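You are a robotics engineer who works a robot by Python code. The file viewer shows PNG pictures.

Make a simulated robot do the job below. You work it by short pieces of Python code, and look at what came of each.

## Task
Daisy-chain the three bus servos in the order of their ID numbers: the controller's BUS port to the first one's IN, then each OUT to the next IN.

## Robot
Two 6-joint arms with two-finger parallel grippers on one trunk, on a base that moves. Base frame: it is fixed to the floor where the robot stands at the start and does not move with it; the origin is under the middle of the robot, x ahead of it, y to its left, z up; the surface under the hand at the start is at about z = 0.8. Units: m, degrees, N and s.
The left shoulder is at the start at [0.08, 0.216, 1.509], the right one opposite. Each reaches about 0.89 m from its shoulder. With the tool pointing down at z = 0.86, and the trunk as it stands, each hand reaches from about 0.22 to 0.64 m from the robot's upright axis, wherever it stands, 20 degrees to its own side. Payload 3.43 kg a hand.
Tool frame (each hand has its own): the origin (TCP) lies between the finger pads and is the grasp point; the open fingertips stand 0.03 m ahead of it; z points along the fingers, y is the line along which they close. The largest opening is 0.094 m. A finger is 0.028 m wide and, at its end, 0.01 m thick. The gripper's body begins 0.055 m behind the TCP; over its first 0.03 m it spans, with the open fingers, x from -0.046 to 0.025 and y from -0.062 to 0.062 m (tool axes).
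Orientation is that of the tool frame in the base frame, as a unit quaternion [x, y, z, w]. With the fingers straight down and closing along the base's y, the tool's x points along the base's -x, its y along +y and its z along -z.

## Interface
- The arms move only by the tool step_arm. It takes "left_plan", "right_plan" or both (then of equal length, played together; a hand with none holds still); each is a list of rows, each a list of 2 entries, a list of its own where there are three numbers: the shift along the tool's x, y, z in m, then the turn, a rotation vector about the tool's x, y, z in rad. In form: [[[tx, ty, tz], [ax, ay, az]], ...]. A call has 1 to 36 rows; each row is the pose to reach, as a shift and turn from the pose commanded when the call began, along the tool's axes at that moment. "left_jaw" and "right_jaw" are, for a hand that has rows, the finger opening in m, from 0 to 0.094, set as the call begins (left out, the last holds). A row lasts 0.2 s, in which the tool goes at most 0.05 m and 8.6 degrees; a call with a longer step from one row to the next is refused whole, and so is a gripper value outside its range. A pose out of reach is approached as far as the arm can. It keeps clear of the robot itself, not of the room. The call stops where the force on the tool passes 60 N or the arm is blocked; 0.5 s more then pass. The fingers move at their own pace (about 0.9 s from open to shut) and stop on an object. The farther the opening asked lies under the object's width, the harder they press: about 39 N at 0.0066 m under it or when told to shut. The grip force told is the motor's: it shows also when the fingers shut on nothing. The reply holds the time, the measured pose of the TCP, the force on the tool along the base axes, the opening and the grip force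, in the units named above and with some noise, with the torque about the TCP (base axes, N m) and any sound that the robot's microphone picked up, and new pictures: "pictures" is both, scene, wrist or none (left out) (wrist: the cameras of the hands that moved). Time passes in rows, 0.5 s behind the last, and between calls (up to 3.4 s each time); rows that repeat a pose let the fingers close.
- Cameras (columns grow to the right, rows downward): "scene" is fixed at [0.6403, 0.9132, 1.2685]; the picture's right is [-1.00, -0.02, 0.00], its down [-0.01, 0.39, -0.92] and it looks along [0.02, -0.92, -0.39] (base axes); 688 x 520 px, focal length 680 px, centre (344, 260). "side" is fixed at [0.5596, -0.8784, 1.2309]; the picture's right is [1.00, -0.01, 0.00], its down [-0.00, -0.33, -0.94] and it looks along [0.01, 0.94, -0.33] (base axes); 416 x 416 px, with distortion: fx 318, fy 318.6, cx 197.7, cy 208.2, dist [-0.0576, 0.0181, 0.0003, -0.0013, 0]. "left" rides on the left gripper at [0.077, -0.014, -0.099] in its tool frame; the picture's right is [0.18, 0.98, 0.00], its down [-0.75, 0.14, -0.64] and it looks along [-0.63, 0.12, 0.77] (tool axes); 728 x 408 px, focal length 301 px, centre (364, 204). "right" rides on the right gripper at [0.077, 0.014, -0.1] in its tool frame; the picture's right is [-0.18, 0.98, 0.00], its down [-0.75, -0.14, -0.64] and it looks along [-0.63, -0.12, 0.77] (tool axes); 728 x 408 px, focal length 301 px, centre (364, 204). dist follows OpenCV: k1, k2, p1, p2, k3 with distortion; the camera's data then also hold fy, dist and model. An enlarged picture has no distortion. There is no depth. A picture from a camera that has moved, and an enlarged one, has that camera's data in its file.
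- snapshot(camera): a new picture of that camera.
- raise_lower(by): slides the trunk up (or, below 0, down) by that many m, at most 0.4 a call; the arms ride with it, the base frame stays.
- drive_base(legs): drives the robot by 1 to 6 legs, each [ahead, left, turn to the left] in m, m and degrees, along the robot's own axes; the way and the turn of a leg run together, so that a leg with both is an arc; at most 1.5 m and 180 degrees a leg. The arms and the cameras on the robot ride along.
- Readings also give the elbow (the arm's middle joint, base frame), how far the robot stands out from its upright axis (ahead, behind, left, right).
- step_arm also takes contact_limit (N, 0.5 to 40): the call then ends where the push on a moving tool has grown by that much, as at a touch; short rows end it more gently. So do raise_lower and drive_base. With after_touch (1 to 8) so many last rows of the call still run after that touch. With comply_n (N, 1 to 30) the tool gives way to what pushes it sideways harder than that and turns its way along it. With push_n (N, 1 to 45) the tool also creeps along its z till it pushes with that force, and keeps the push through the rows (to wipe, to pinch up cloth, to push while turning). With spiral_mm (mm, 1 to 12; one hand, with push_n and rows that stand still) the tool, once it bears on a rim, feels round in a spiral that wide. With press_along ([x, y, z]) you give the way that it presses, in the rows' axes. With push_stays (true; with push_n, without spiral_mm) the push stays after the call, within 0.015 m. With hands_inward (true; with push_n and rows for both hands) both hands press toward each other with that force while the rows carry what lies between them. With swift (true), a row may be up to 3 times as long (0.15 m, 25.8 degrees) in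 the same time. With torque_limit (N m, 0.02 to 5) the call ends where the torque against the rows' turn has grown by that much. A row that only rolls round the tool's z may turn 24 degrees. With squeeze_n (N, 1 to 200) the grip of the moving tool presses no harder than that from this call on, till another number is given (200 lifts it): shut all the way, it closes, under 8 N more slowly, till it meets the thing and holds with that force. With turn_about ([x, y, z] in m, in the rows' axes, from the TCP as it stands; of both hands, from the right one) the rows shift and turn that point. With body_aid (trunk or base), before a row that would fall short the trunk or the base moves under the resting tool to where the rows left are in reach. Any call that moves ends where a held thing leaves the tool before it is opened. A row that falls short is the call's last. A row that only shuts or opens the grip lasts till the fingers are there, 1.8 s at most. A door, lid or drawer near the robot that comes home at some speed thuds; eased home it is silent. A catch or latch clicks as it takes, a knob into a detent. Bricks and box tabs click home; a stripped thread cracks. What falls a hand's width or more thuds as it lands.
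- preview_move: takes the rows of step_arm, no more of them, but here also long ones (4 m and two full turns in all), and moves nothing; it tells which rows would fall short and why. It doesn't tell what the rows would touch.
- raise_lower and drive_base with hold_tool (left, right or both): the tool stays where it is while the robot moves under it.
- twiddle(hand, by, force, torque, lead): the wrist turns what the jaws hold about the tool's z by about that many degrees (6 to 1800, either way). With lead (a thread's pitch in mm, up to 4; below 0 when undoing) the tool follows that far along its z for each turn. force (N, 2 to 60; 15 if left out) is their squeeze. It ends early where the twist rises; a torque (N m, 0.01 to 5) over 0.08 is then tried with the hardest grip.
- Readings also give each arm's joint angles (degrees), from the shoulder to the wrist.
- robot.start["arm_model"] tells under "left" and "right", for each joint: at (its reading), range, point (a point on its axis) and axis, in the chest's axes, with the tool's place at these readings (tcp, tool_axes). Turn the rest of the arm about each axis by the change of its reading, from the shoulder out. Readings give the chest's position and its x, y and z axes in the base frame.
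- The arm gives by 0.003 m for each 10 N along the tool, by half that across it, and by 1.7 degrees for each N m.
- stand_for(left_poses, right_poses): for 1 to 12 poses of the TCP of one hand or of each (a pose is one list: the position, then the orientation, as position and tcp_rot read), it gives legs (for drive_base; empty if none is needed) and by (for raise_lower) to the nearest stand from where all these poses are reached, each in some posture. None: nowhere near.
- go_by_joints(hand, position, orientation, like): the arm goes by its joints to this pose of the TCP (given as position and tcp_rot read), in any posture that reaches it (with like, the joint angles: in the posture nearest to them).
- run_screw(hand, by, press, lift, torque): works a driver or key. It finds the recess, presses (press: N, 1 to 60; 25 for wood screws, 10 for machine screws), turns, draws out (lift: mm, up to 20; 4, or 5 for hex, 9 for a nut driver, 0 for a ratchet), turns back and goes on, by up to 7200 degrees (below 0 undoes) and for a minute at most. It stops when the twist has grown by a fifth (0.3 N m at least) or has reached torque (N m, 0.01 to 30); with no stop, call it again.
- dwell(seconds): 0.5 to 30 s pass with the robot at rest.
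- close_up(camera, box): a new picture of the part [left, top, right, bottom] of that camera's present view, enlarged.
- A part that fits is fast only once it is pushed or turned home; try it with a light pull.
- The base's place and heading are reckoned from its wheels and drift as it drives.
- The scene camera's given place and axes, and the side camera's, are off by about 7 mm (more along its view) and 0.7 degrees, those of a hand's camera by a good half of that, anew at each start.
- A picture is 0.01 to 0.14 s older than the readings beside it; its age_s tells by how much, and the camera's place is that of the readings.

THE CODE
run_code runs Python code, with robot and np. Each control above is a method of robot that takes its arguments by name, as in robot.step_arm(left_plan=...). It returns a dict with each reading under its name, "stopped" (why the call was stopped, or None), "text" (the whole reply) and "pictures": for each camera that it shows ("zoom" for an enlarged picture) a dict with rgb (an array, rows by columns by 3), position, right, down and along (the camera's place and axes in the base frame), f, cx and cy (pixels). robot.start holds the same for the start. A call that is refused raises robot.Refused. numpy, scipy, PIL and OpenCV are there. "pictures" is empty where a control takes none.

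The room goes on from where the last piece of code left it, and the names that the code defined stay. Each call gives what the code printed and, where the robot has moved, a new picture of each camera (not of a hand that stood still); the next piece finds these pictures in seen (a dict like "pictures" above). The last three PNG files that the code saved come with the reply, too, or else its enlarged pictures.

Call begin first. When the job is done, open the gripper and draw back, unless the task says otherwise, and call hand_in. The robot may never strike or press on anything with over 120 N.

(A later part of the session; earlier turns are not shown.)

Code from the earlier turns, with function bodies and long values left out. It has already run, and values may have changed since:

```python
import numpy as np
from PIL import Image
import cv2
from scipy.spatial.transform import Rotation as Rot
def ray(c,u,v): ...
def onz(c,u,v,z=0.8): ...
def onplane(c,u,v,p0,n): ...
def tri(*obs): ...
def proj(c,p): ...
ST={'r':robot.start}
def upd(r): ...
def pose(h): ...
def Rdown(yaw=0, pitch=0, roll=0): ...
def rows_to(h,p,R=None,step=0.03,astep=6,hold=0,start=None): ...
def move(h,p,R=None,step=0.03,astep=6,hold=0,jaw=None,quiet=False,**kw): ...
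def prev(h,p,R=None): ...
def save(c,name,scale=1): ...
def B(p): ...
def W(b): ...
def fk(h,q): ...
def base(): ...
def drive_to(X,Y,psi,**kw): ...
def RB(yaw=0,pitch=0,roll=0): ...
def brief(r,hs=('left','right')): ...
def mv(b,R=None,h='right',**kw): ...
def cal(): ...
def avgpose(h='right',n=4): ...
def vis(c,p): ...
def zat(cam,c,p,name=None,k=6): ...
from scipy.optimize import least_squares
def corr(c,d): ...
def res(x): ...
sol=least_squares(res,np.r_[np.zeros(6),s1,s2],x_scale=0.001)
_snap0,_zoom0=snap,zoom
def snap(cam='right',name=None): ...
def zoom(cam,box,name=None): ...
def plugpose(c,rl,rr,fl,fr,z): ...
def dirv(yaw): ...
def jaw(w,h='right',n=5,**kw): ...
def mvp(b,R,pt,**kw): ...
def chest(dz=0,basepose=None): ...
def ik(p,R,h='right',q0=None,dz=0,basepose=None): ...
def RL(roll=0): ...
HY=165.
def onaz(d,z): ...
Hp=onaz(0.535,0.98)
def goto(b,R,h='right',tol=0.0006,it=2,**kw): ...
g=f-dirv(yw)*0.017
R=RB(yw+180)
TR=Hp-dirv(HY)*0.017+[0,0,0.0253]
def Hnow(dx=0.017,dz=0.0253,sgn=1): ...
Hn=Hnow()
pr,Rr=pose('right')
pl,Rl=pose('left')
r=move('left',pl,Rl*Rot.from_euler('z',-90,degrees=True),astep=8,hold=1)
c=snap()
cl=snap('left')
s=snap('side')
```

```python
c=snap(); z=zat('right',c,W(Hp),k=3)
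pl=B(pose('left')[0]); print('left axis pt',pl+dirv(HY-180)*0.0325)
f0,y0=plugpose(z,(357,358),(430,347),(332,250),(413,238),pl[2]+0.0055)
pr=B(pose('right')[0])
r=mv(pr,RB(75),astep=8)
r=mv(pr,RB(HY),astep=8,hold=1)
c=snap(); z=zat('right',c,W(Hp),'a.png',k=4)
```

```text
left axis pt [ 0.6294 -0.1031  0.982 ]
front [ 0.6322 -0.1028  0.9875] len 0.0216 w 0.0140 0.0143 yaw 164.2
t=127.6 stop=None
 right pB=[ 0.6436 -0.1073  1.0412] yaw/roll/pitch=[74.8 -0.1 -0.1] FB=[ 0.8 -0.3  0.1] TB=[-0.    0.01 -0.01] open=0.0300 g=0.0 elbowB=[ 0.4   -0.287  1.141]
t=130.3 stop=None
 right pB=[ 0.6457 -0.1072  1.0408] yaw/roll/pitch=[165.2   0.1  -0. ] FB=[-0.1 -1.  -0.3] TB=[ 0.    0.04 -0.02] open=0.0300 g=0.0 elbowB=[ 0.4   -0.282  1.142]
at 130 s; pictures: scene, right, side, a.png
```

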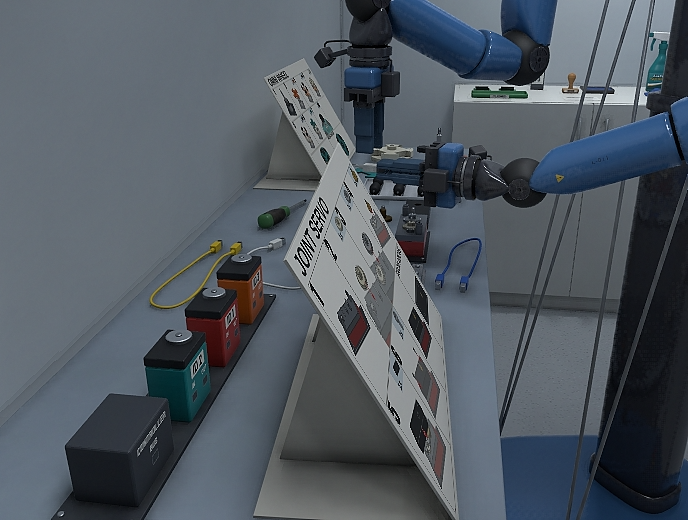

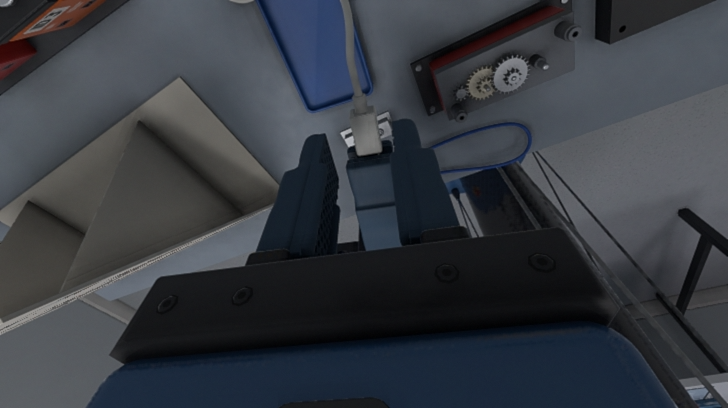

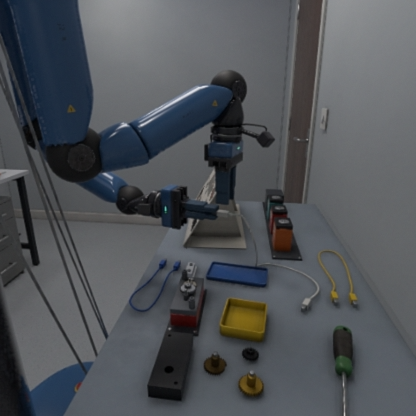

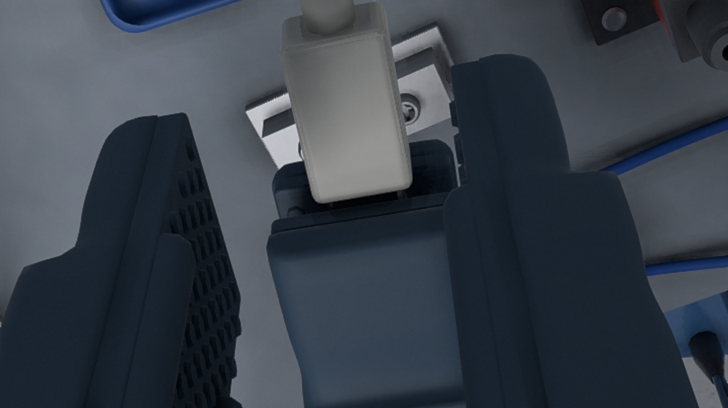

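```python
f1,y1=plugpose(z,(283,50),(388,35),(313,203),(412,188),pl[2]+0.0055)
for n,uv in dict(corner=(181,77),gus1=(139,121),gus2=(28,202),gus1front=(243,214)).items(): print(n,B(onz(c,*uv,0.803)))
gp=onz(c,139,121,0.803); print('gus1 top',B(onplane(c,60,294,gp,W(dirv(94)))))
ep=onz(c,181,77,0.803); print('edge',[B(onplane(c,*uv,ep,W(dirv(94)))) for uv in [(0,325),(130,272),(270,208)]])
f=(f1+np.r_[f0[:2]+dirv(HY)[:2]*0.0025,f0[2]])/2
TR=np.r_[(f-dirv(HY)*0.0175)[:2],pl[2]+0.024]
r=goto(TR+[0,0,0.018],RB(HY),jaw=0.026)
r=mv(TR,RB(HY),step=0.003,contact_limit=3)
r=jaw(0.0,'right',squeeze_n=45); brief(r,('left',))
r=jaw(0.02,'left',n=3); brief(r,('right',))
plL,RlL=pose('left')
r=mv(B(plL)+dirv(HY)*0.035,RlL,h='left',step=0.01,hold=1)
c=snap(); zat('right',c,W(Hp),'a.png',k=4)
cl=snap('left'); zat('left',cl,W(Hp),'b.png',k=4)
s=snap('side'); zat('side',s,W(Hp),'c.png',k=6)
```

```text
front [ 0.6332 -0.1044  0.9875] len 0.0235 w 0.0140 0.0145 yaw 163.7
corner [0.7071 0.0815 0.803 ]
gus1 [0.692  0.1655 0.803 ]
gus2 [0.6756 0.4172 0.803 ]
gus1front [0.5218 0.1536 0.803 ]
gus1 top [0.634  0.1615 1.0044]
edge [array([0.6672, 0.0787, 1.0649]), array([0.6337, 0.0763, 1.0115]), array([0.5459, 0.0702, 0.8564])]
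t=132.3 stop=None
 right pB=[ 0.648  -0.1084  1.023 ] yaw/roll/pitch=[165.3   0.   -0.5] FB=[-0.5 -0.3 -0.6] TB=[-0.01 -0.03  0.04] open=0.0260 g=0.0 elbowB=[ 0.396 -0.287  1.14 ]
t=134.0 stop=None
 right pB=[ 0.6495 -0.1087  1.0047] yaw/roll/pitch=[164.9   0.2   0.1] FB=[ 0.3  0.3 -0.3] TB=[ 0.03 -0.02  0.02] open=0.0260 g=0.0 elbowB=[ 0.392 -0.29   1.14 ]
t=135.6 stop=None
 right pB=[ 0.6497 -0.1088  1.0048] yaw/roll/pitch=[164.9  -0.2   0.3] FB=[ 0.6 -0.1  0.3] TB=[-0.01  0.01  0.02] open=0.0135 g=38.8 elbowB=[ 0.392 -0.29   1.14 ]
t=135.6 stop=None
 left pB=[ 0.5982 -0.0945  0.9819] yaw/roll/pitch=[ 86.7 -89.8 -11.6] FB=[ 0.8  0.6 -0.2] TB=[-0.    0.02 -0.01] open=0.0069 g=29.1 elbowB=[0.135 0.03  1.143]
t=136.8 stop=None
 left pB=[ 0.5996 -0.0939  0.9828] yaw/roll/pitch=[ 86.7 -89.8 -11.6] FB=[ 0.9 -0.6  0.3] TB=[ 0.02 -0.01  0.  ] open=0.0199 g=0.1 elbowB=[0.133 0.032 1.141]
t=136.8 stop=None
 right pB=[ 0.6497 -0.1088  1.0047] yaw/roll/pitch=[164.8  -0.2   0.3] FB=[ 0.5 -0.2  0. ] TB=[ 0.02 -0.04  0.02] open=0.0135 g=38.8 elbowB=[ 0.392 -0.29   1.14 ]
t=138.2 stop=None
 left pB=[ 0.5636 -0.0867  0.9806] yaw/roll/pitch=[ 86.7 -89.8 -11.6] FB=[-0.   0.3 -0.6] TB=[-0.01 -0.    0.  ] open=0.0199 g=0.1 elbowB=[0.1   0.041 1.143]
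at 138 s; pictures: scene, right, left, side, a.png, b.png, c.png
```

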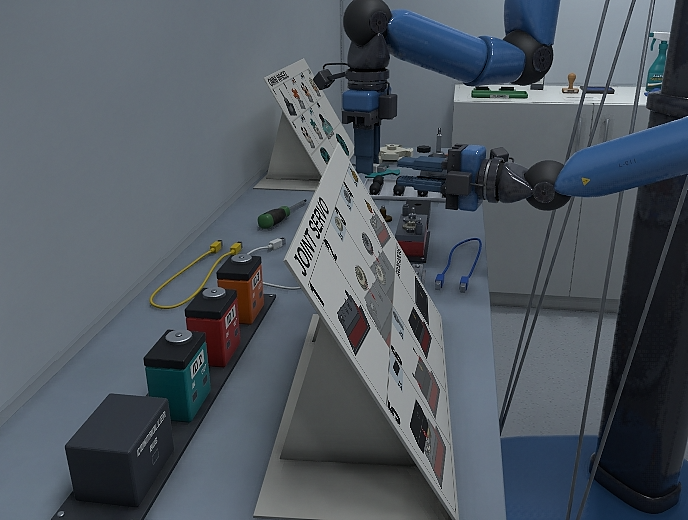

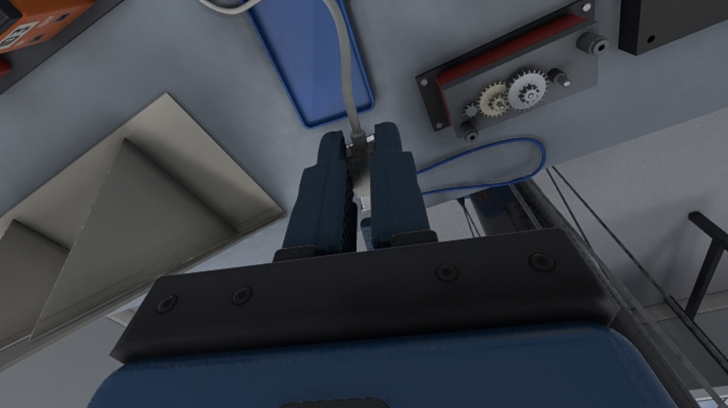

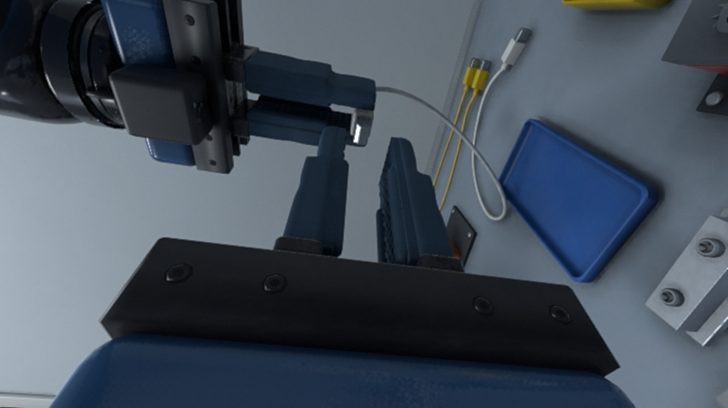

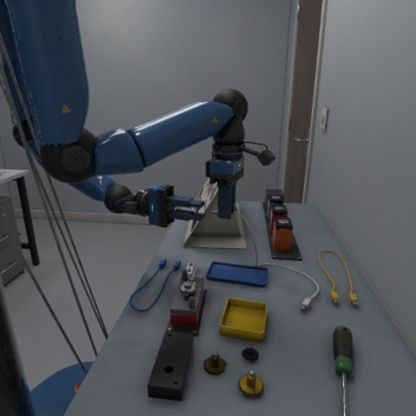

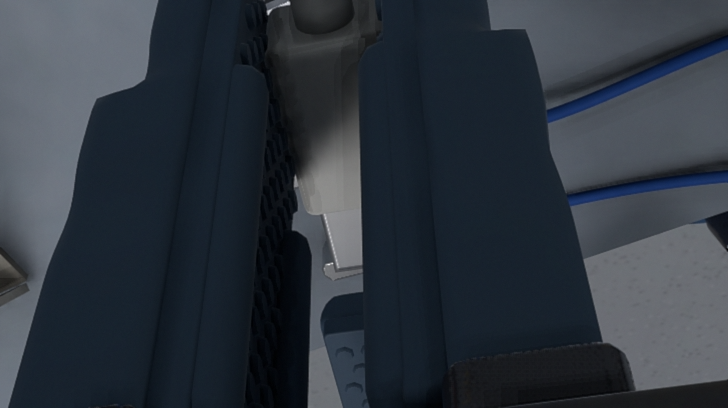

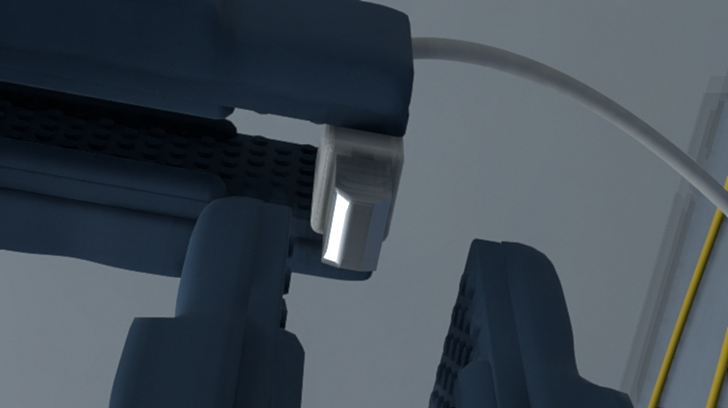

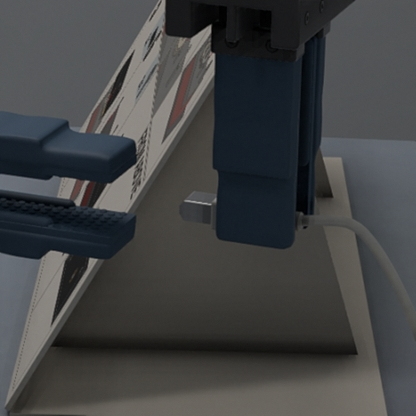

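```python
E0=np.array([0.667,0.079,1.065]);E1=np.array([0.638,0.495,1.065])
def segd(a,b,c,d):
    t=np.linspace(0,1,60)[:,None];P=a+(b-a)*t;u=d-c
    s=np.clip((P-c)@u/(u@u),0,1)[:,None]; return np.linalg.norm(P-(c+s*u),axis=1).min()
def clear(b,R,basepose=None,dz=0):
    q,e,pts=ik(W(np.array(b)),R,q0=[0,30,0,30,0,-60,45],basepose=basepose,dz=dz)
    return q,e,segd(B(pts[4]),B(pts[5]),E0,E1)
for Yp in (0.255,0.47):
  for Xb,psi in ((0.186,39.5),(0.21,50),(0.21,70)):
    for dY in (0.16,0.2,0.23,0.26,0.29):
        o=[clear([X,Yp,0.852],RB(0),(Xb,Yp-dY,psi)) for X in (0.751,0.769)]
        print(Yp,Xb,psi,dY,[(q[0].round(0),q[3].round(0),round(e,3),round(d,3)) for q,e,d in o].__repr__().replace('np.float64',''))
```

```text
0.255 0.186 39.5 0.16 [((3.0), (52.0), (0.0), (0.025)), ((4.0), (47.0), (0.0), (0.035))]
0.255 0.186 39.5 0.2 [((-1.0), (42.0), (0.0), (0.034)), ((0.0), (34.0), (0.0), (0.047))]
0.255 0.186 39.5 0.23 [((-4.0), (30.0), (0.0), (0.044)), ((-2.0), (12.0), (0.002), (0.068))]
0.255 0.186 39.5 0.26 [((-6.0), (12.0), (0.006), (0.057)), ((-5.0), (12.0), (0.014), (0.066))]
0.255 0.186 39.5 0.29 [((-8.0), (12.0), (0.02), (0.055)), ((-7.0), (12.0), (0.027), (0.063))]
0.255 0.21 50 0.16 [((14.0), (68.0), (0.0), (0.015)), ((15.0), (65.0), (0.0), (0.021))]
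0.255 0.21 50 0.2 [((9.0), (62.0), (0.0), (0.02)), ((11.0), (58.0), (0.0), (0.027))]
0.255 0.21 50 0.23 [((7.0), (56.0), (0.0), (0.025)), ((8.0), (52.0), (0.0), (0.033))]
0.255 0.21 50 0.26 [((4.0), (49.0), (0.0), (0.031)), ((5.0), (43.0), (0.0), (0.042))]
0.255 0.21 50 0.29 [((1.0), (39.0), (0.0), (0.041)), ((3.0), (31.0), (0.0), (0.056))]
0.255 0.21 70 0.16 [((43.0), (80.0), (0.0), (0.01)), ((44.0), (76.0), (0.0), (0.014))]
0.255 0.21 70 0.2 [((37.0), (76.0), (0.0), (0.011)), ((39.0), (72.0), (0.0), (0.016))]
0.255 0.21 70 0.23 [((34.0), (72.0), (0.0), (0.013)), ((35.0), (69.0), (0.0), (0.019))]
0.255 0.21 70 0.26 [((30.0), (68.0), (0.0), (0.016)), ((32.0), (64.0), (0.0), (0.022))]
0.255 0.21 70 0.29 [((27.0), (63.0), (0.0), (0.02)), ((29.0), (59.0), (0.0), (0.027))]
0.47 0.186 39.5 0.16 [((3.0), (52.0), (0.0), (0.03)), ((4.0), (47.0), (0.0), (0.04))]
0.47 0.186 39.5 0.2 [((-1.0), (42.0), (0.0), (0.04)), ((0.0), (34.0), (0.0), (0.055))]
0.47 0.186 39.5 0.23 [((-4.0), (30.0), (0.0), (0.052)), ((-2.0), (12.0), (0.002), (0.078))]
0.47 0.186 39.5 0.26 [((-6.0), (12.0), (0.006), (0.067)), ((-5.0), (12.0), (0.014), (0.076))]
0.47 0.186 39.5 0.29 [((-8.0), (12.0), (0.02), (0.065)), ((-7.0), (12.0), (0.027), (0.073))]
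0.47 0.21 50 0.16 [((14.0), (68.0), (0.0), (0.019)), ((15.0), (65.0), (0.0), (0.025))]
0.47 0.21 50 0.2 [((9.0), (62.0), (0.0), (0.024)), ((11.0), (58.0), (0.0), (0.032))]
0.47 0.21 50 0.23 [((7.0), (56.0), (0.0), (0.03)), ((8.0), (52.0), (0.0), (0.039))]
0.47 0.21 50 0.26 [((4.0), (49.0), (0.0), (0.037)), ((5.0), (43.0), (0.0), (0.049))]
0.47 0.21 50 0.29 [((1.0), (39.0), (0.0), (0.048)), ((3.0), (31.0), (0.0), (0.064))]
0.47 0.21 70 0.16 [((43.0), (80.0), (0.0), (0.012)), ((44.0), (76.0), (0.0), (0.016))]
0.47 0.21 70 0.2 [((37.0), (76.0), (0.0), (0.014)), ((39.0), (72.0), (0.0), (0.019))]
0.47 0.21 70 0.23 [((34.0), (72.0), (0.0), (0.017)), ((35.0), (69.0), (0.0), (0.022))]
0.47 0.21 70 0.26 [((30.0), (68.0), (0.0), (0.02)), ((32.0), (64.0), (0.0), (0.026))]
0.47 0.21 70 0.29 [((27.0), (63.0), (0.0), (0.024)), ((29.0), (59.0), (0.0), (0.032))]
at 138 s; pictures: none, as the robot has not moved
```

```python
for Yp in (0.255,0.47):
  for Xb,psi in ((0.186,39.5),(0.22,55),(0.25,65),(0.27,75),(0.29,85)):
    best=None
    for dY in np.arange(0.2,0.5,0.005):
        q,e,d=clear([0.771,Yp,0.852],RB(0),(Xb,Yp-dY,psi))
        if e>1e-4 or q[3]<22: break
        best=dY,q
    dY,q=best
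    o=[clear([X,Yp,zz],RB(0),(Xb,Yp-dY,psi))[2] for X,zz in ((0.751,0.852),(0.769,0.852),(0.751,0.87))]
    print(Yp,Xb,psi,'Yb %.3f'%(Yp-dY),q.round(0),np.round(o,3))
s=snap('side'); q=ST['r']['right_joint angles']; cp,cR=chest(); pts=fk('right',q)[2]@cR.T+cp
z=zat('side',s,(pts[4]+pts[5])/2,k=2)
im=z['rgb'].copy()
for t in np.linspace(0,1,6):
    p=pts[4]+(pts[5]-pts[4])*t; u,v=proj(z,p); rr=0.036*z['f']/((p-z['position'])@z['along']); cv2.circle(im,(int(u),int(v)),int(rr),(255,255,0),1)
Image.fromarray(im).resize((832,832)).save('a.png')
```

```text
0.255 0.186 39.5 Yb 0.040 [ -1.  37.   0.  25.   0. -62.  41.] [0.038 0.055 0.045]
0.255 0.22 55 Yb -0.075 [  5.  37.   0.  25.   0. -62.  50.] [0.045 0.062 0.05 ]
0.255 0.25 65 Yb -0.145 [ 10.  38.   0.  22.   0. -60.  55.] [0.052 0.069 0.055]
0.255 0.27 75 Yb -0.195 [ 17.  36.   0.  26.   0. -62.  58.] [0.053 0.069 0.057]
0.255 0.29 85 Yb -0.240 [ 26.  35.   0.  28.   0. -63.  59.] [0.054 0.069 0.057]
0.47 0.186 39.5 Yb 0.255 [ -1.  37.   0.  25.   0. -62.  41.] [0.045 0.063 0.05 ]
0.47 0.22 55 Yb 0.140 [  5.  37.   0.  25.   0. -62.  50.] [0.053 0.071 0.057]
0.47 0.25 65 Yb 0.070 [ 10.  38.   0.  22.   0. -60.  55.] [0.061 0.079 0.062]
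0.47 0.27 75 Yb 0.020 [ 17.  36.   0.  26.   0. -62.  58.] [0.062 0.079 0.064]
0.47 0.29 85 Yb -0.025 [ 26.  35.   0.  28.   0. -63.  59.] [0.063 0.079 0.065]
at 138 s; pictures: a.png
```

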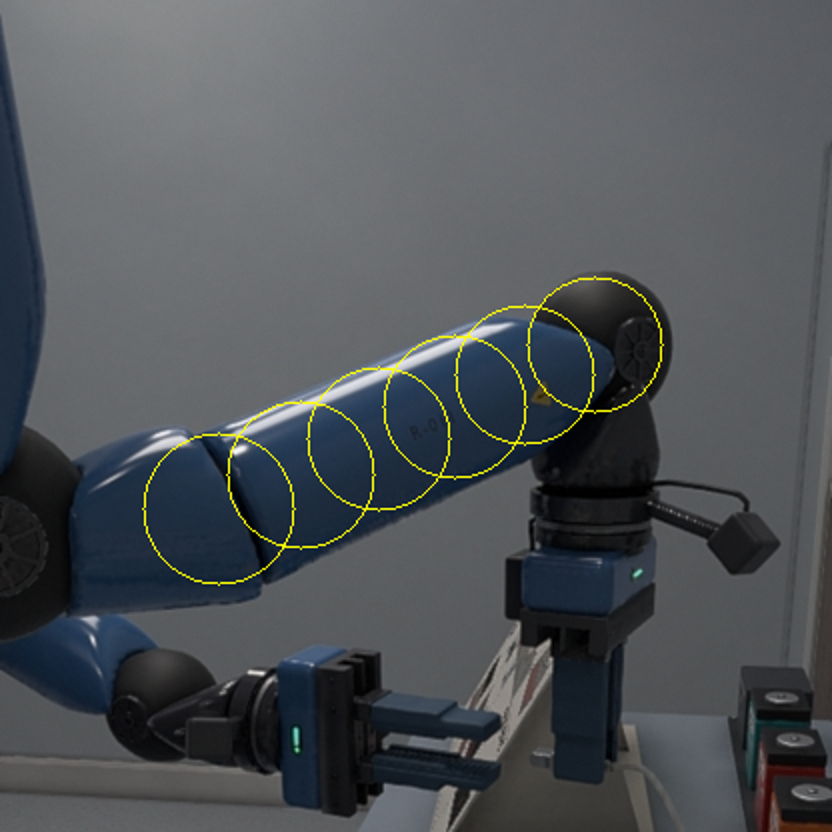

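```python
LEAN=-5.; GB=0.0215; GZ=0.024
def tcp_for(front,yaw,lean=LEAN,gb=GB,gz=GZ):
    R=RB(yaw,lean); return B(W(np.array(front)-dirv(yaw)*gb)-R.apply([0,0,gz])),R
for Yp in (0.12,0.215,0.255,0.37,0.47):
  for Xb,psi in ((0.186,39.5),(0.22,55),(0.25,65)):
    for dY in np.arange(0.1,0.5,0.005):
        q,e,d=clear(*tcp_for([0.788,Yp,0.829],0),(Xb,Yp-dY,psi))
        if e>1e-4 or q[3]<25: break
        best=dY,q
    dY,q=best
    o=[clear(*tcp_for([X,Yp,zz],0),(Xb,Yp-dY,psi))[2] for X,zz in ((0.768,0.829),(0.785,0.829),(0.768,0.87))]
    print(Yp,Xb,psi,'Yb %.3f'%(Yp-dY),q.round(0),np.round(o,3))
```

```text
0.12 0.186 39.5 Yb -0.075 [  2.  36.   0.  26.   3. -66.  36.] [0.045 0.06  0.061]
0.12 0.22 55 Yb -0.195 [  8.  36.   0.  26.   4. -66.  46.] [0.057 0.072 0.071]
0.12 0.25 65 Yb -0.265 [ 12.  36.   0.  26.   4. -65.  51.] [0.064 0.079 0.077]
0.215 0.186 39.5 Yb 0.020 [  2.  36.   0.  26.   3. -66.  36.] [0.042 0.058 0.058]
0.215 0.22 55 Yb -0.100 [  8.  36.   0.  26.   4. -66.  46.] [0.049 0.065 0.062]
0.215 0.25 65 Yb -0.170 [ 12.  36.   0.  26.   4. -65.  51.] [0.055 0.07  0.065]
0.255 0.186 39.5 Yb 0.060 [  2.  36.   0.  26.   3. -66.  36.] [0.043 0.06  0.058]
0.255 0.22 55 Yb -0.060 [  8.  36.   0.  26.   4. -66.  46.] [0.051 0.067 0.063]
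0.255 0.25 65 Yb -0.130 [ 12.  36.   0.  26.   4. -65.  51.] [0.056 0.072 0.066]
0.37 0.186 39.5 Yb 0.175 [  2.  36.   0.  26.   3. -66.  36.] [0.047 0.064 0.06 ]
0.37 0.22 55 Yb 0.055 [  8.  36.   0.  26.   4. -66.  46.] [0.055 0.072 0.065]
0.37 0.25 65 Yb -0.015 [ 12.  36.   0.  26.   4. -65.  51.] [0.061 0.077 0.069]
0.47 0.186 39.5 Yb 0.275 [  2.  36.   0.  26.   3. -66.  36.] [0.05  0.068 0.062]
0.47 0.22 55 Yb 0.155 [  8.  36.   0.  26.   4. -66.  46.] [0.058 0.076 0.067]
0.47 0.25 65 Yb 0.085 [ 12.  36.   0.  26.   4. -65.  51.] [0.065 0.081 0.071]
at 138 s; pictures: none, as the robot has not moved
```

```python
LEAN=-6.; GB=0.0225; GZ=0.024
p,R=pose('right'); front=B(p+R.apply([-0.0175,0,0.0227])); print(front)
RLr=RL(-90)
r=goto(front+dirv(HY)*0.05,RLr,h='left')
r=mv(front+dirv(HY)*0.0335,RLr,h='left',step=0.003,contact_limit=3)
r=jaw(0.0,'left',squeeze_n=30); brief(r,('right',))
r=jaw(0.026,'right',n=3)
front[2]=pose('left')[0][2]
T,R=tcp_for(front,HY,LEAN,GB,GZ)
r=goto(T,R,step=0.004)
r=jaw(0.0,'right',squeeze_n=200); brief(r,('left',))
def inhand(front):
    p,R=pose('right'); return R.inv().apply(W(front)-p)
FH=inhand(front); print('front in hand',FH)
r=jaw(0.02,'left',n=3)
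r=mv(B(pose('left')[0])+dirv(HY)*0.035,RLr,h='left',step=0.01,hold=1)
c=snap(); zat('right',c,W(Hp),'a.png',k=4)
cl=snap('left'); zat('left',cl,W(Hp),'b.png',k=4)
s=snap('side'); zat('side',s,W(Hp),'c.png',k=6)
```

```text
[ 0.6328 -0.1041  0.9822]
t=139.6 stop=None
 left pB=[ 0.5844 -0.0911  0.9819] yaw/roll/pitch=[ 176.6  -89.9 -101.7] FB=[-0.4  0.2  0.2] TB=[ 0.02 -0.01  0.  ] open=0.0199 g=0.1 elbowB=[0.12  0.036 1.143]
t=141.3 stop=None
 left pB=[ 0.5995 -0.0963  0.9843] yaw/roll/pitch=[ 23.2 -89.7  51.8] FB=[-0.2 -0.7 -0.3] TB=[-0.02  0.04  0.02] open=0.0199 g=0.0 elbowB=[0.13  0.029 1.142]
t=143.7 stop=None
 left pB=[ 0.5996 -0.0963  0.9839] yaw/roll/pitch=[ 23.3 -89.5  51.8] FB=[1.  1.2 0. ] TB=[-0.02  0.16  0.02] open=0.0068 g=29.1 elbowB=[0.13  0.029 1.142]
t=143.7 stop=None
 right pB=[ 0.6481 -0.1105  1.0072] yaw/roll/pitch=[165.   -0.3   0.3] FB=[ 0.6 -2.2  4.4] TB=[0.04 0.11 0.02] open=0.0135 g=39.1 elbowB=[ 0.392 -0.29   1.14 ]
t=145.3 stop=None
 right pB=[ 0.6485 -0.1106  1.0068] yaw/roll/pitch=[165.   -0.2   0.2] FB=[-0.4  0.  -0.6] TB=[ 0.02 -0.03  0.03] open=0.0259 g=0.1 elbowB=[ 0.392 -0.29   1.14 ]
t=147.7 stop=None
 right pB=[ 0.655  -0.1094  1.0071] yaw/roll/pitch=[164.8   0.   -6. ] FB=[0.4 0.5 0.5] TB=[ 0.05  0.04 -0.01] open=0.0259 g=0.1 elbowB=[ 0.386 -0.295  1.142]
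t=149.2 stop=None
 right pB=[ 0.655  -0.1097  1.0068] yaw/roll/pitch=[165.3  -0.   -6. ] FB=[-0.6 -1.6  0.6] TB=[-0.02 -0.    0.  ] open=0.0137 g=39.3 elbowB=[ 0.386 -0.295  1.142]
t=149.2 stop=None
 left pB=[ 0.6007 -0.096   0.9848] yaw/roll/pitch=[-29.8 -89.5 105. ] FB=[0.4 1.4 0.3] TB=[-0.01  0.03  0.07] open=0.0068 g=28.8 elbowB=[0.13  0.029 1.142]
front in hand [-0.025   0.0003  0.0195]
t=151.2 stop=None
 left pB=[ 0.5992 -0.0955  0.9862] yaw/roll/pitch=[-29.8 -89.5 105. ] FB=[-0.4 -0.5 -0.5] TB=[ 0.03  0.01 -0.03] open=0.0200 g=0.1 elbowB=[0.13  0.029 1.142]
t=152.5 stop=None
 left pB=[ 0.5663 -0.0871  0.9842] yaw/roll/pitch=[117.3 -89.7 -42.9] FB=[ 0.  -0.1  0.8] TB=[-0.04  0.01 -0.02] open=0.0200 g=0.0 elbowB=[0.102 0.04  1.142]
at 153 s; pictures: scene, right, side, a.png, b.png, c.png
```

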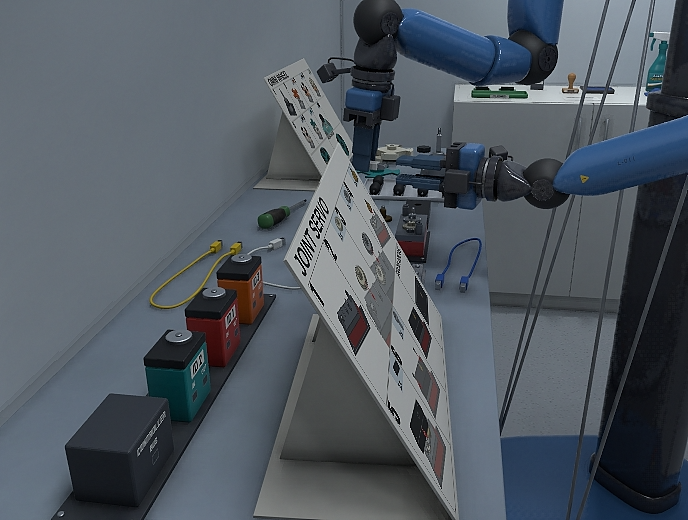

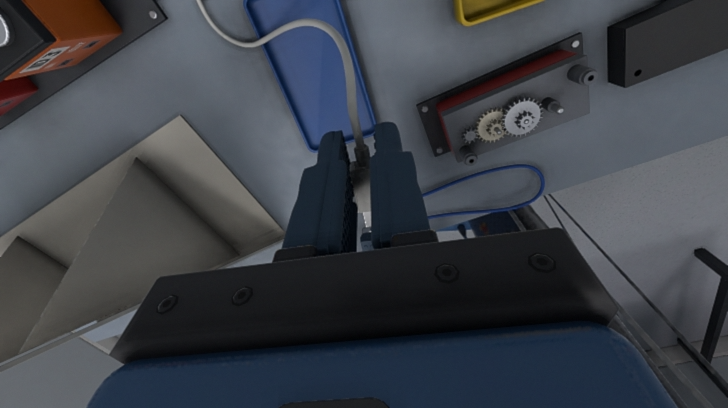

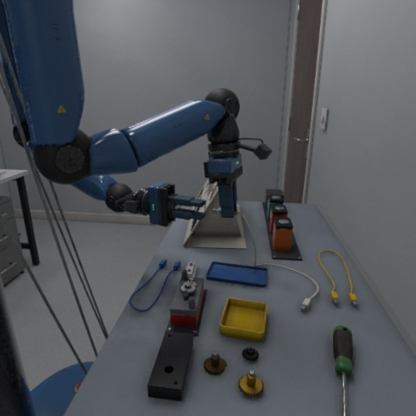

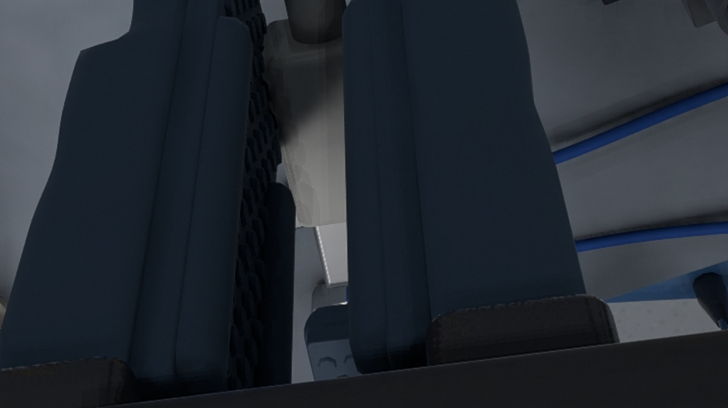

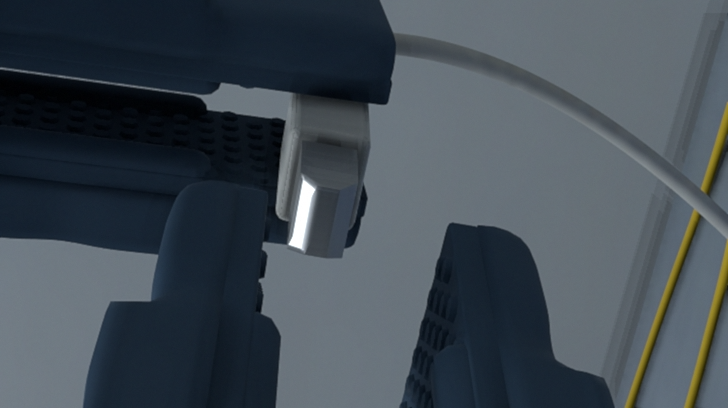

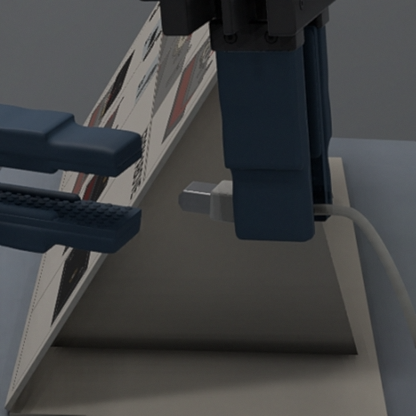

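```python
def boxedges(lo,hi):
    E=[]
    for ax in range(3):
        o=[a for a in range(3) if a!=ax]
        for i in (0,1):
            for j in (0,1):
                a=np.zeros(3);b=np.zeros(3);a[ax]=lo[ax];b[ax]=hi[ax]
                a[o[0]]=b[o[0]]=(lo,hi)[i][o[0]];a[o[1]]=b[o[1]]=(lo,hi)[j][o[1]];E.append((a,b))
    return E
PLUG=boxedges([-0.024,-0.007,-0.0055],[0,0.007,0.0055])+boxedges([0,-0.0055,-0.0035],[0.011,0.0055,0.0035])+boxedges([0.013,-0.004,-0.0017],[0.013,0.004,0.0017])
def draw(im,c,E,p,R,col,sc=1,off=(0,0)):
    for a,b in E:
        A=(proj(c,p+R.apply(a))+off+0.5)*sc;Bq=(proj(c,p+R.apply(b))+off+0.5)*sc
        cv2.line(im,tuple(int(round(x*16)) for x in A),tuple(int(round(x*16)) for x in Bq),col,1,cv2.LINE_AA,4)
def plugworld(FH,lean=LEAN):
    p,R=pose('right'); return p+R.apply(FH), R*Rdown(0,lean).inv()
def fingers(w):
    return boxedges([-0.0125,w/2,0.01],[0.0125,w/2+0.008,0.03])+boxedges([-0.0125,-w/2-0.008,0.01],[0.0125,-w/2,0.03])
def over(c,FH,name,lean=LEAN,sc=1,off=(0,0),gain=1.5):
    im=np.clip(cv2.resize(c['rgb'],None,fx=sc,fy=sc,interpolation=cv2.INTER_CUBIC)*float(gain),0,255).astype(np.uint8)
    draw(im,c,PLUG,*plugworld(FH,lean),(255,255,0),sc,off); draw(im,c,fingers(ST['r']['right_opening']),*pose('right'),(255,80,80),sc,off)
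    Image.fromarray(im).save(name)
upd(robot.dwell(seconds=0.5))
pp=plugworld(FH)[0]
c=snap(); zr=zat('right',c,pp,k=3); over(zr,FH,'a.png',sc=1.5)
cl=snap('left'); zl=zat('left',cl,pp,k=4); over(zl,FH,'b.png',sc=1.5)
s=snap('side'); zs=zat('side',s,pp,k=6); over(zs,FH,'c.png',sc=2.4)
```

```text
at 153 s; pictures: scene, side, a.png, b.png, c.png
```

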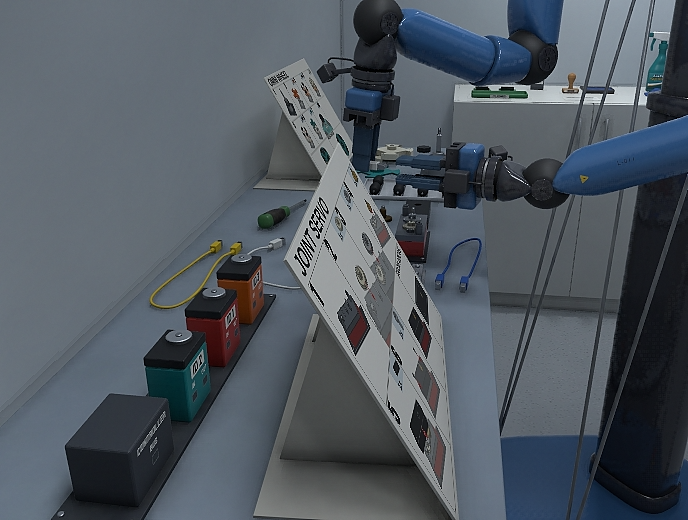

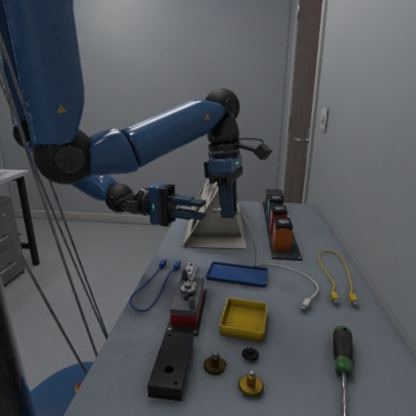

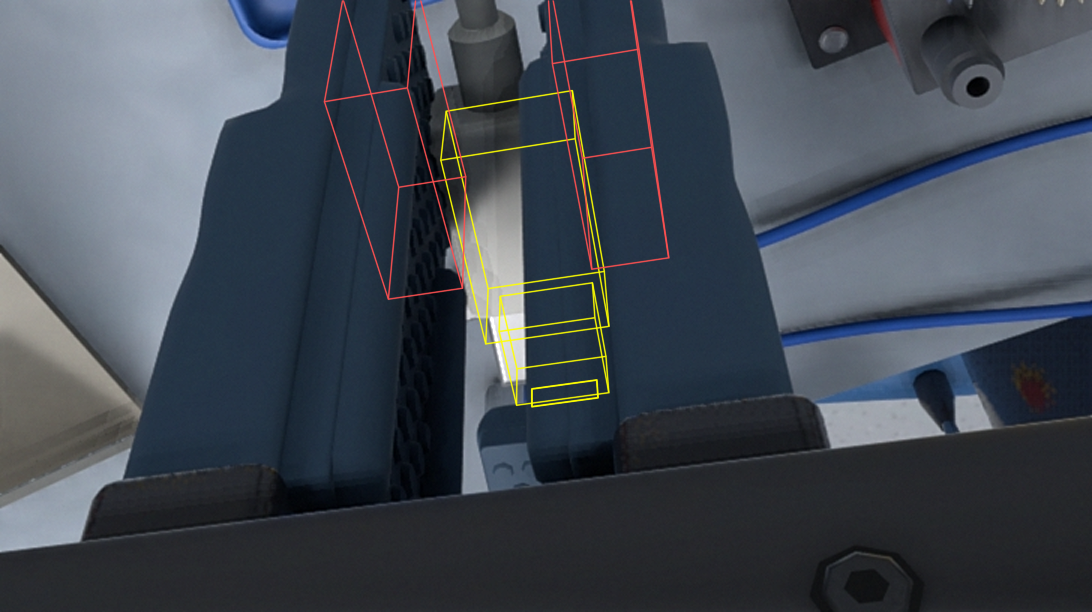

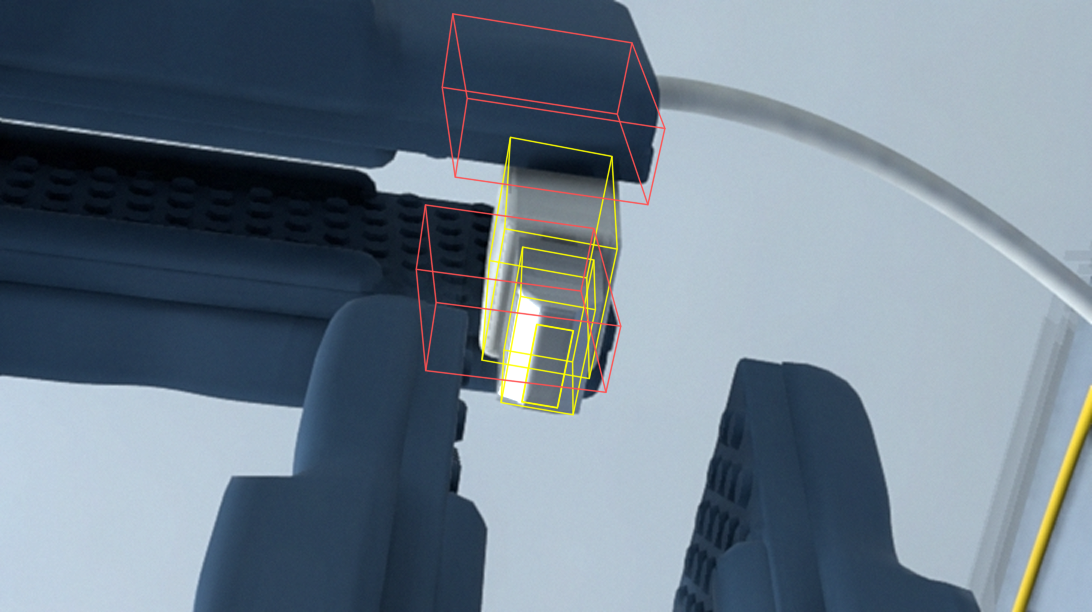

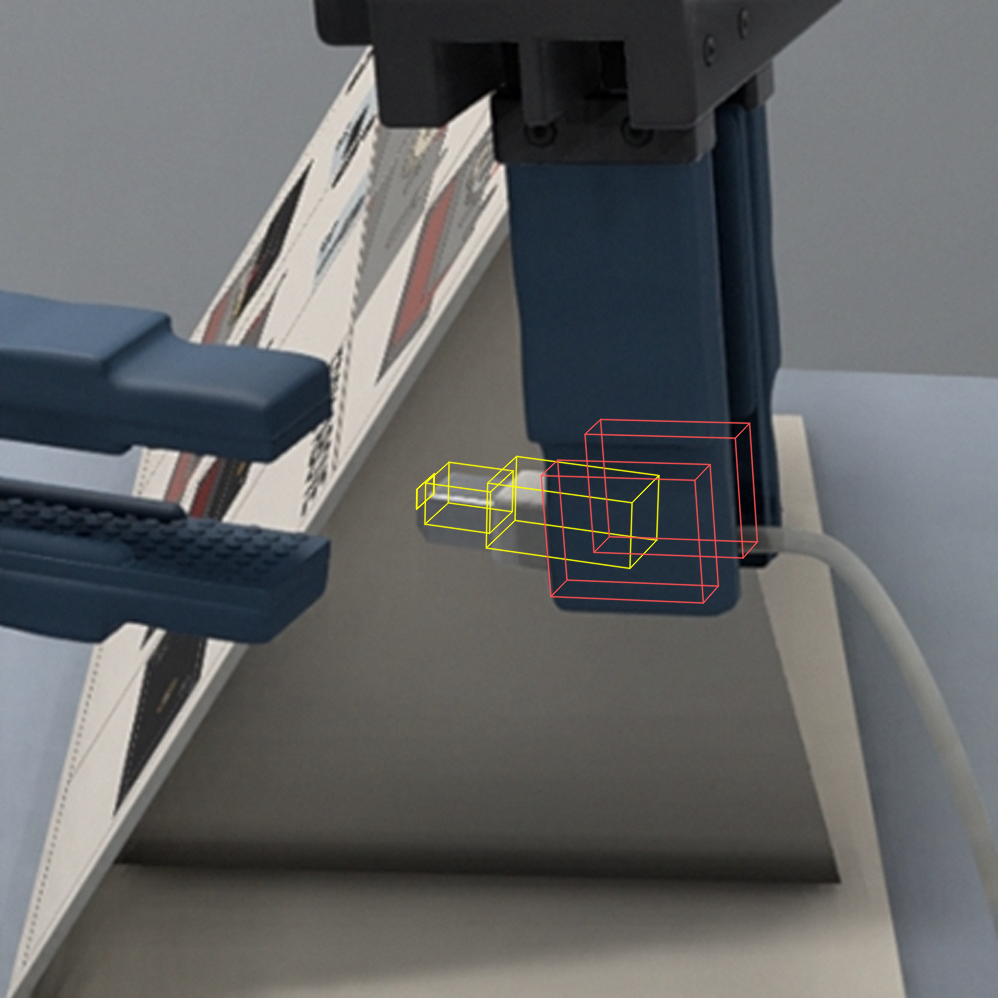

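```python
def fingers(w):
    return boxedges([-0.014,w/2,0.01],[0.014,w/2+0.008,0.03])+boxedges([-0.014,-w/2-0.008,0.01],[0.014,-w/2,0.03])
zr=zoom('right',[290,105,432,185]); over(zr,FH,'a.png',sc=1.5,gain=2)
zr2=zoom('right',[290,160,432,240]); over(zr2,FH,'b.png',sc=1.5,gain=1.5)
p,R=pose('right')
print(R.inv().apply(zr['position']-p),R.inv().apply(zr['along']))
```

```text
[ 0.0771  0.0141 -0.0979] [-0.6322 -0.1226  0.765 ]
at 153 s; pictures: a.png, b.png
```

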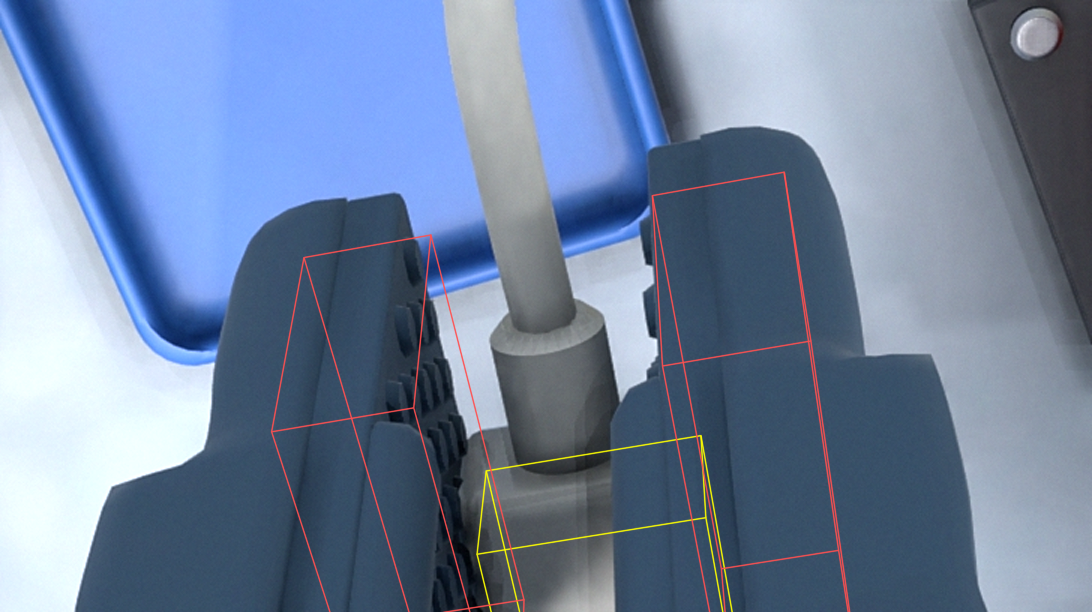

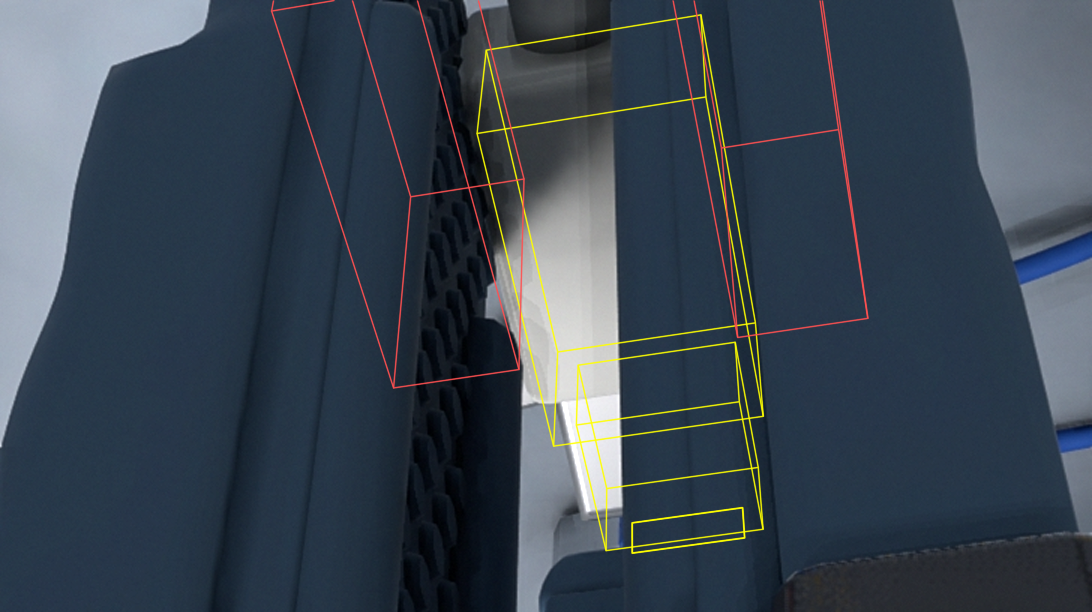

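```python
zr_raw=_zoom0('right',[290,105,432,185]); pT,RT=pose('right')
def res2(x):
    out=list(res(x))
    out+=list((proj(corr(zr_raw,x[:6]),pT+RT.apply([0.014,0,0.030]))-(np.array([525,171.5])/1.5-0.5))/5.1*1.5)
    return np.array(out)
sol2=least_squares(res2,sol.x,x_scale=0.001)
print(sol2.x[:3],np.degrees(sol2.x[3:6]),B(sol2.x[6:9]),B(sol2.x[9:12])); rr=res2(sol2.x); print(rr[:40].reshape(-1,2).round(2).T,rr[40:].round(2)); print(np.std(res(sol.x)[:40]),np.std(rr[:40]))
```

```text
[0.0024 0.0063 0.004 ] [ 1.037  -0.5456  0.0966] [0.7851 0.038  0.8076] [0.8544 0.0372 0.8071]
[[-0.37 -0.27 -0.38 -0.37 -0.27  0.15 -0.92 -0.28  0.01  0.52 -0.3  -0.41 -0.18 -0.28 -0.78 -0.65  1.44  1.42  0.86  0.77]
 [ 0.3   0.33 -0.28  0.06 -0.26 -0.2   0.14  0.08 -0.07 -0.23 -1.28 -1.38  0.83  0.65  0.62  0.27 -0.88 -0.55  0.57  0.66]] [ 0.18  0.47  0.3   0.78 -0.41  0.07  0.18  0.38]
0.577356807963062 0.6325063711303813
at 153 s; pictures: 273_zoom.png
```

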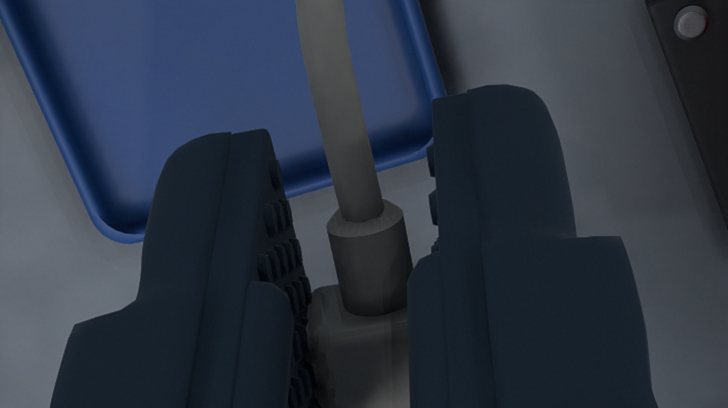

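```python
DC=sol2.x[:6]
zr2=zoom('right',[290,150,432,230]); over(zr2,FH,'a.png',sc=1.5,gain=1.5)
r=mv(onaz(0.42,0.98),RL(0),h='left',astep=8)
r=mv(onaz(0.22,0.96),RB(HY-180,0),h='left')
r=mv([0.26,0.16,0.98],RB(40,0),h='left',astep=8)
print(r['left_joint angles'])
# right hand: plug turned toward +Y, over the free patch right of the rail
r=mv([0.70,-0.08,0.99],RB(110,LEAN),step=0.02)
r=mv([0.735,-0.04,0.97],RB(60,LEAN),step=0.02)
```

```text
t=155.8 stop=None
 left pB=[ 0.516  -0.0733  0.9794] yaw/roll/pitch=[-15.   0.  90.] FB=[0.7 0.1 0.2] TB=[-0.01 -0.    0.  ] open=0.0200 g=0.1 elbowB=[0.057 0.052 1.146]
t=159.7 stop=None
 left pB=[ 0.3239 -0.0203  0.9603] yaw/roll/pitch=[-14.7  -0.1   0.2] FB=[-0.8  0.5  0.1] TB=[-0.03 -0.03 -0.06] open=0.0200 g=0.2 elbowB=[0.015 0.061 1.154]
t=161.5 stop=None
 left pB=[0.2596 0.1587 0.9796] yaw/roll/pitch=[39.7 -0.  -0.3] FB=[ 0.1  0.2 -0.4] TB=[ 0.03  0.02 -0.02] open=0.0200 g=0.1 elbowB=[ 0.015 -0.04   1.165]
[-0.4, -26.0, 0.0, 126.3, 0.0, -100.6, 0.6]
t=164.0 stop=None
 right pB=[ 0.7006 -0.0787  0.9893] yaw/roll/pitch=[109.7   0.3  -6.2] FB=[ 1.4 -0.1  0.1] TB=[ 0.   -0.01  0.  ] open=0.0137 g=39.1 elbowB=[ 0.442 -0.25   1.149]
t=166.2 stop=None
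 right pB=[ 0.7363 -0.0409  0.9712] yaw/roll/pitch=[59.9  0.2 -5.7] FB=[-0.6 -0.1 -0.4] TB=[-0.    0.01 -0.03] open=0.0137 g=39.3 elbowB=[ 0.488 -0.215  1.166]
at 166 s; pictures: scene, right, left, side, a.png
```

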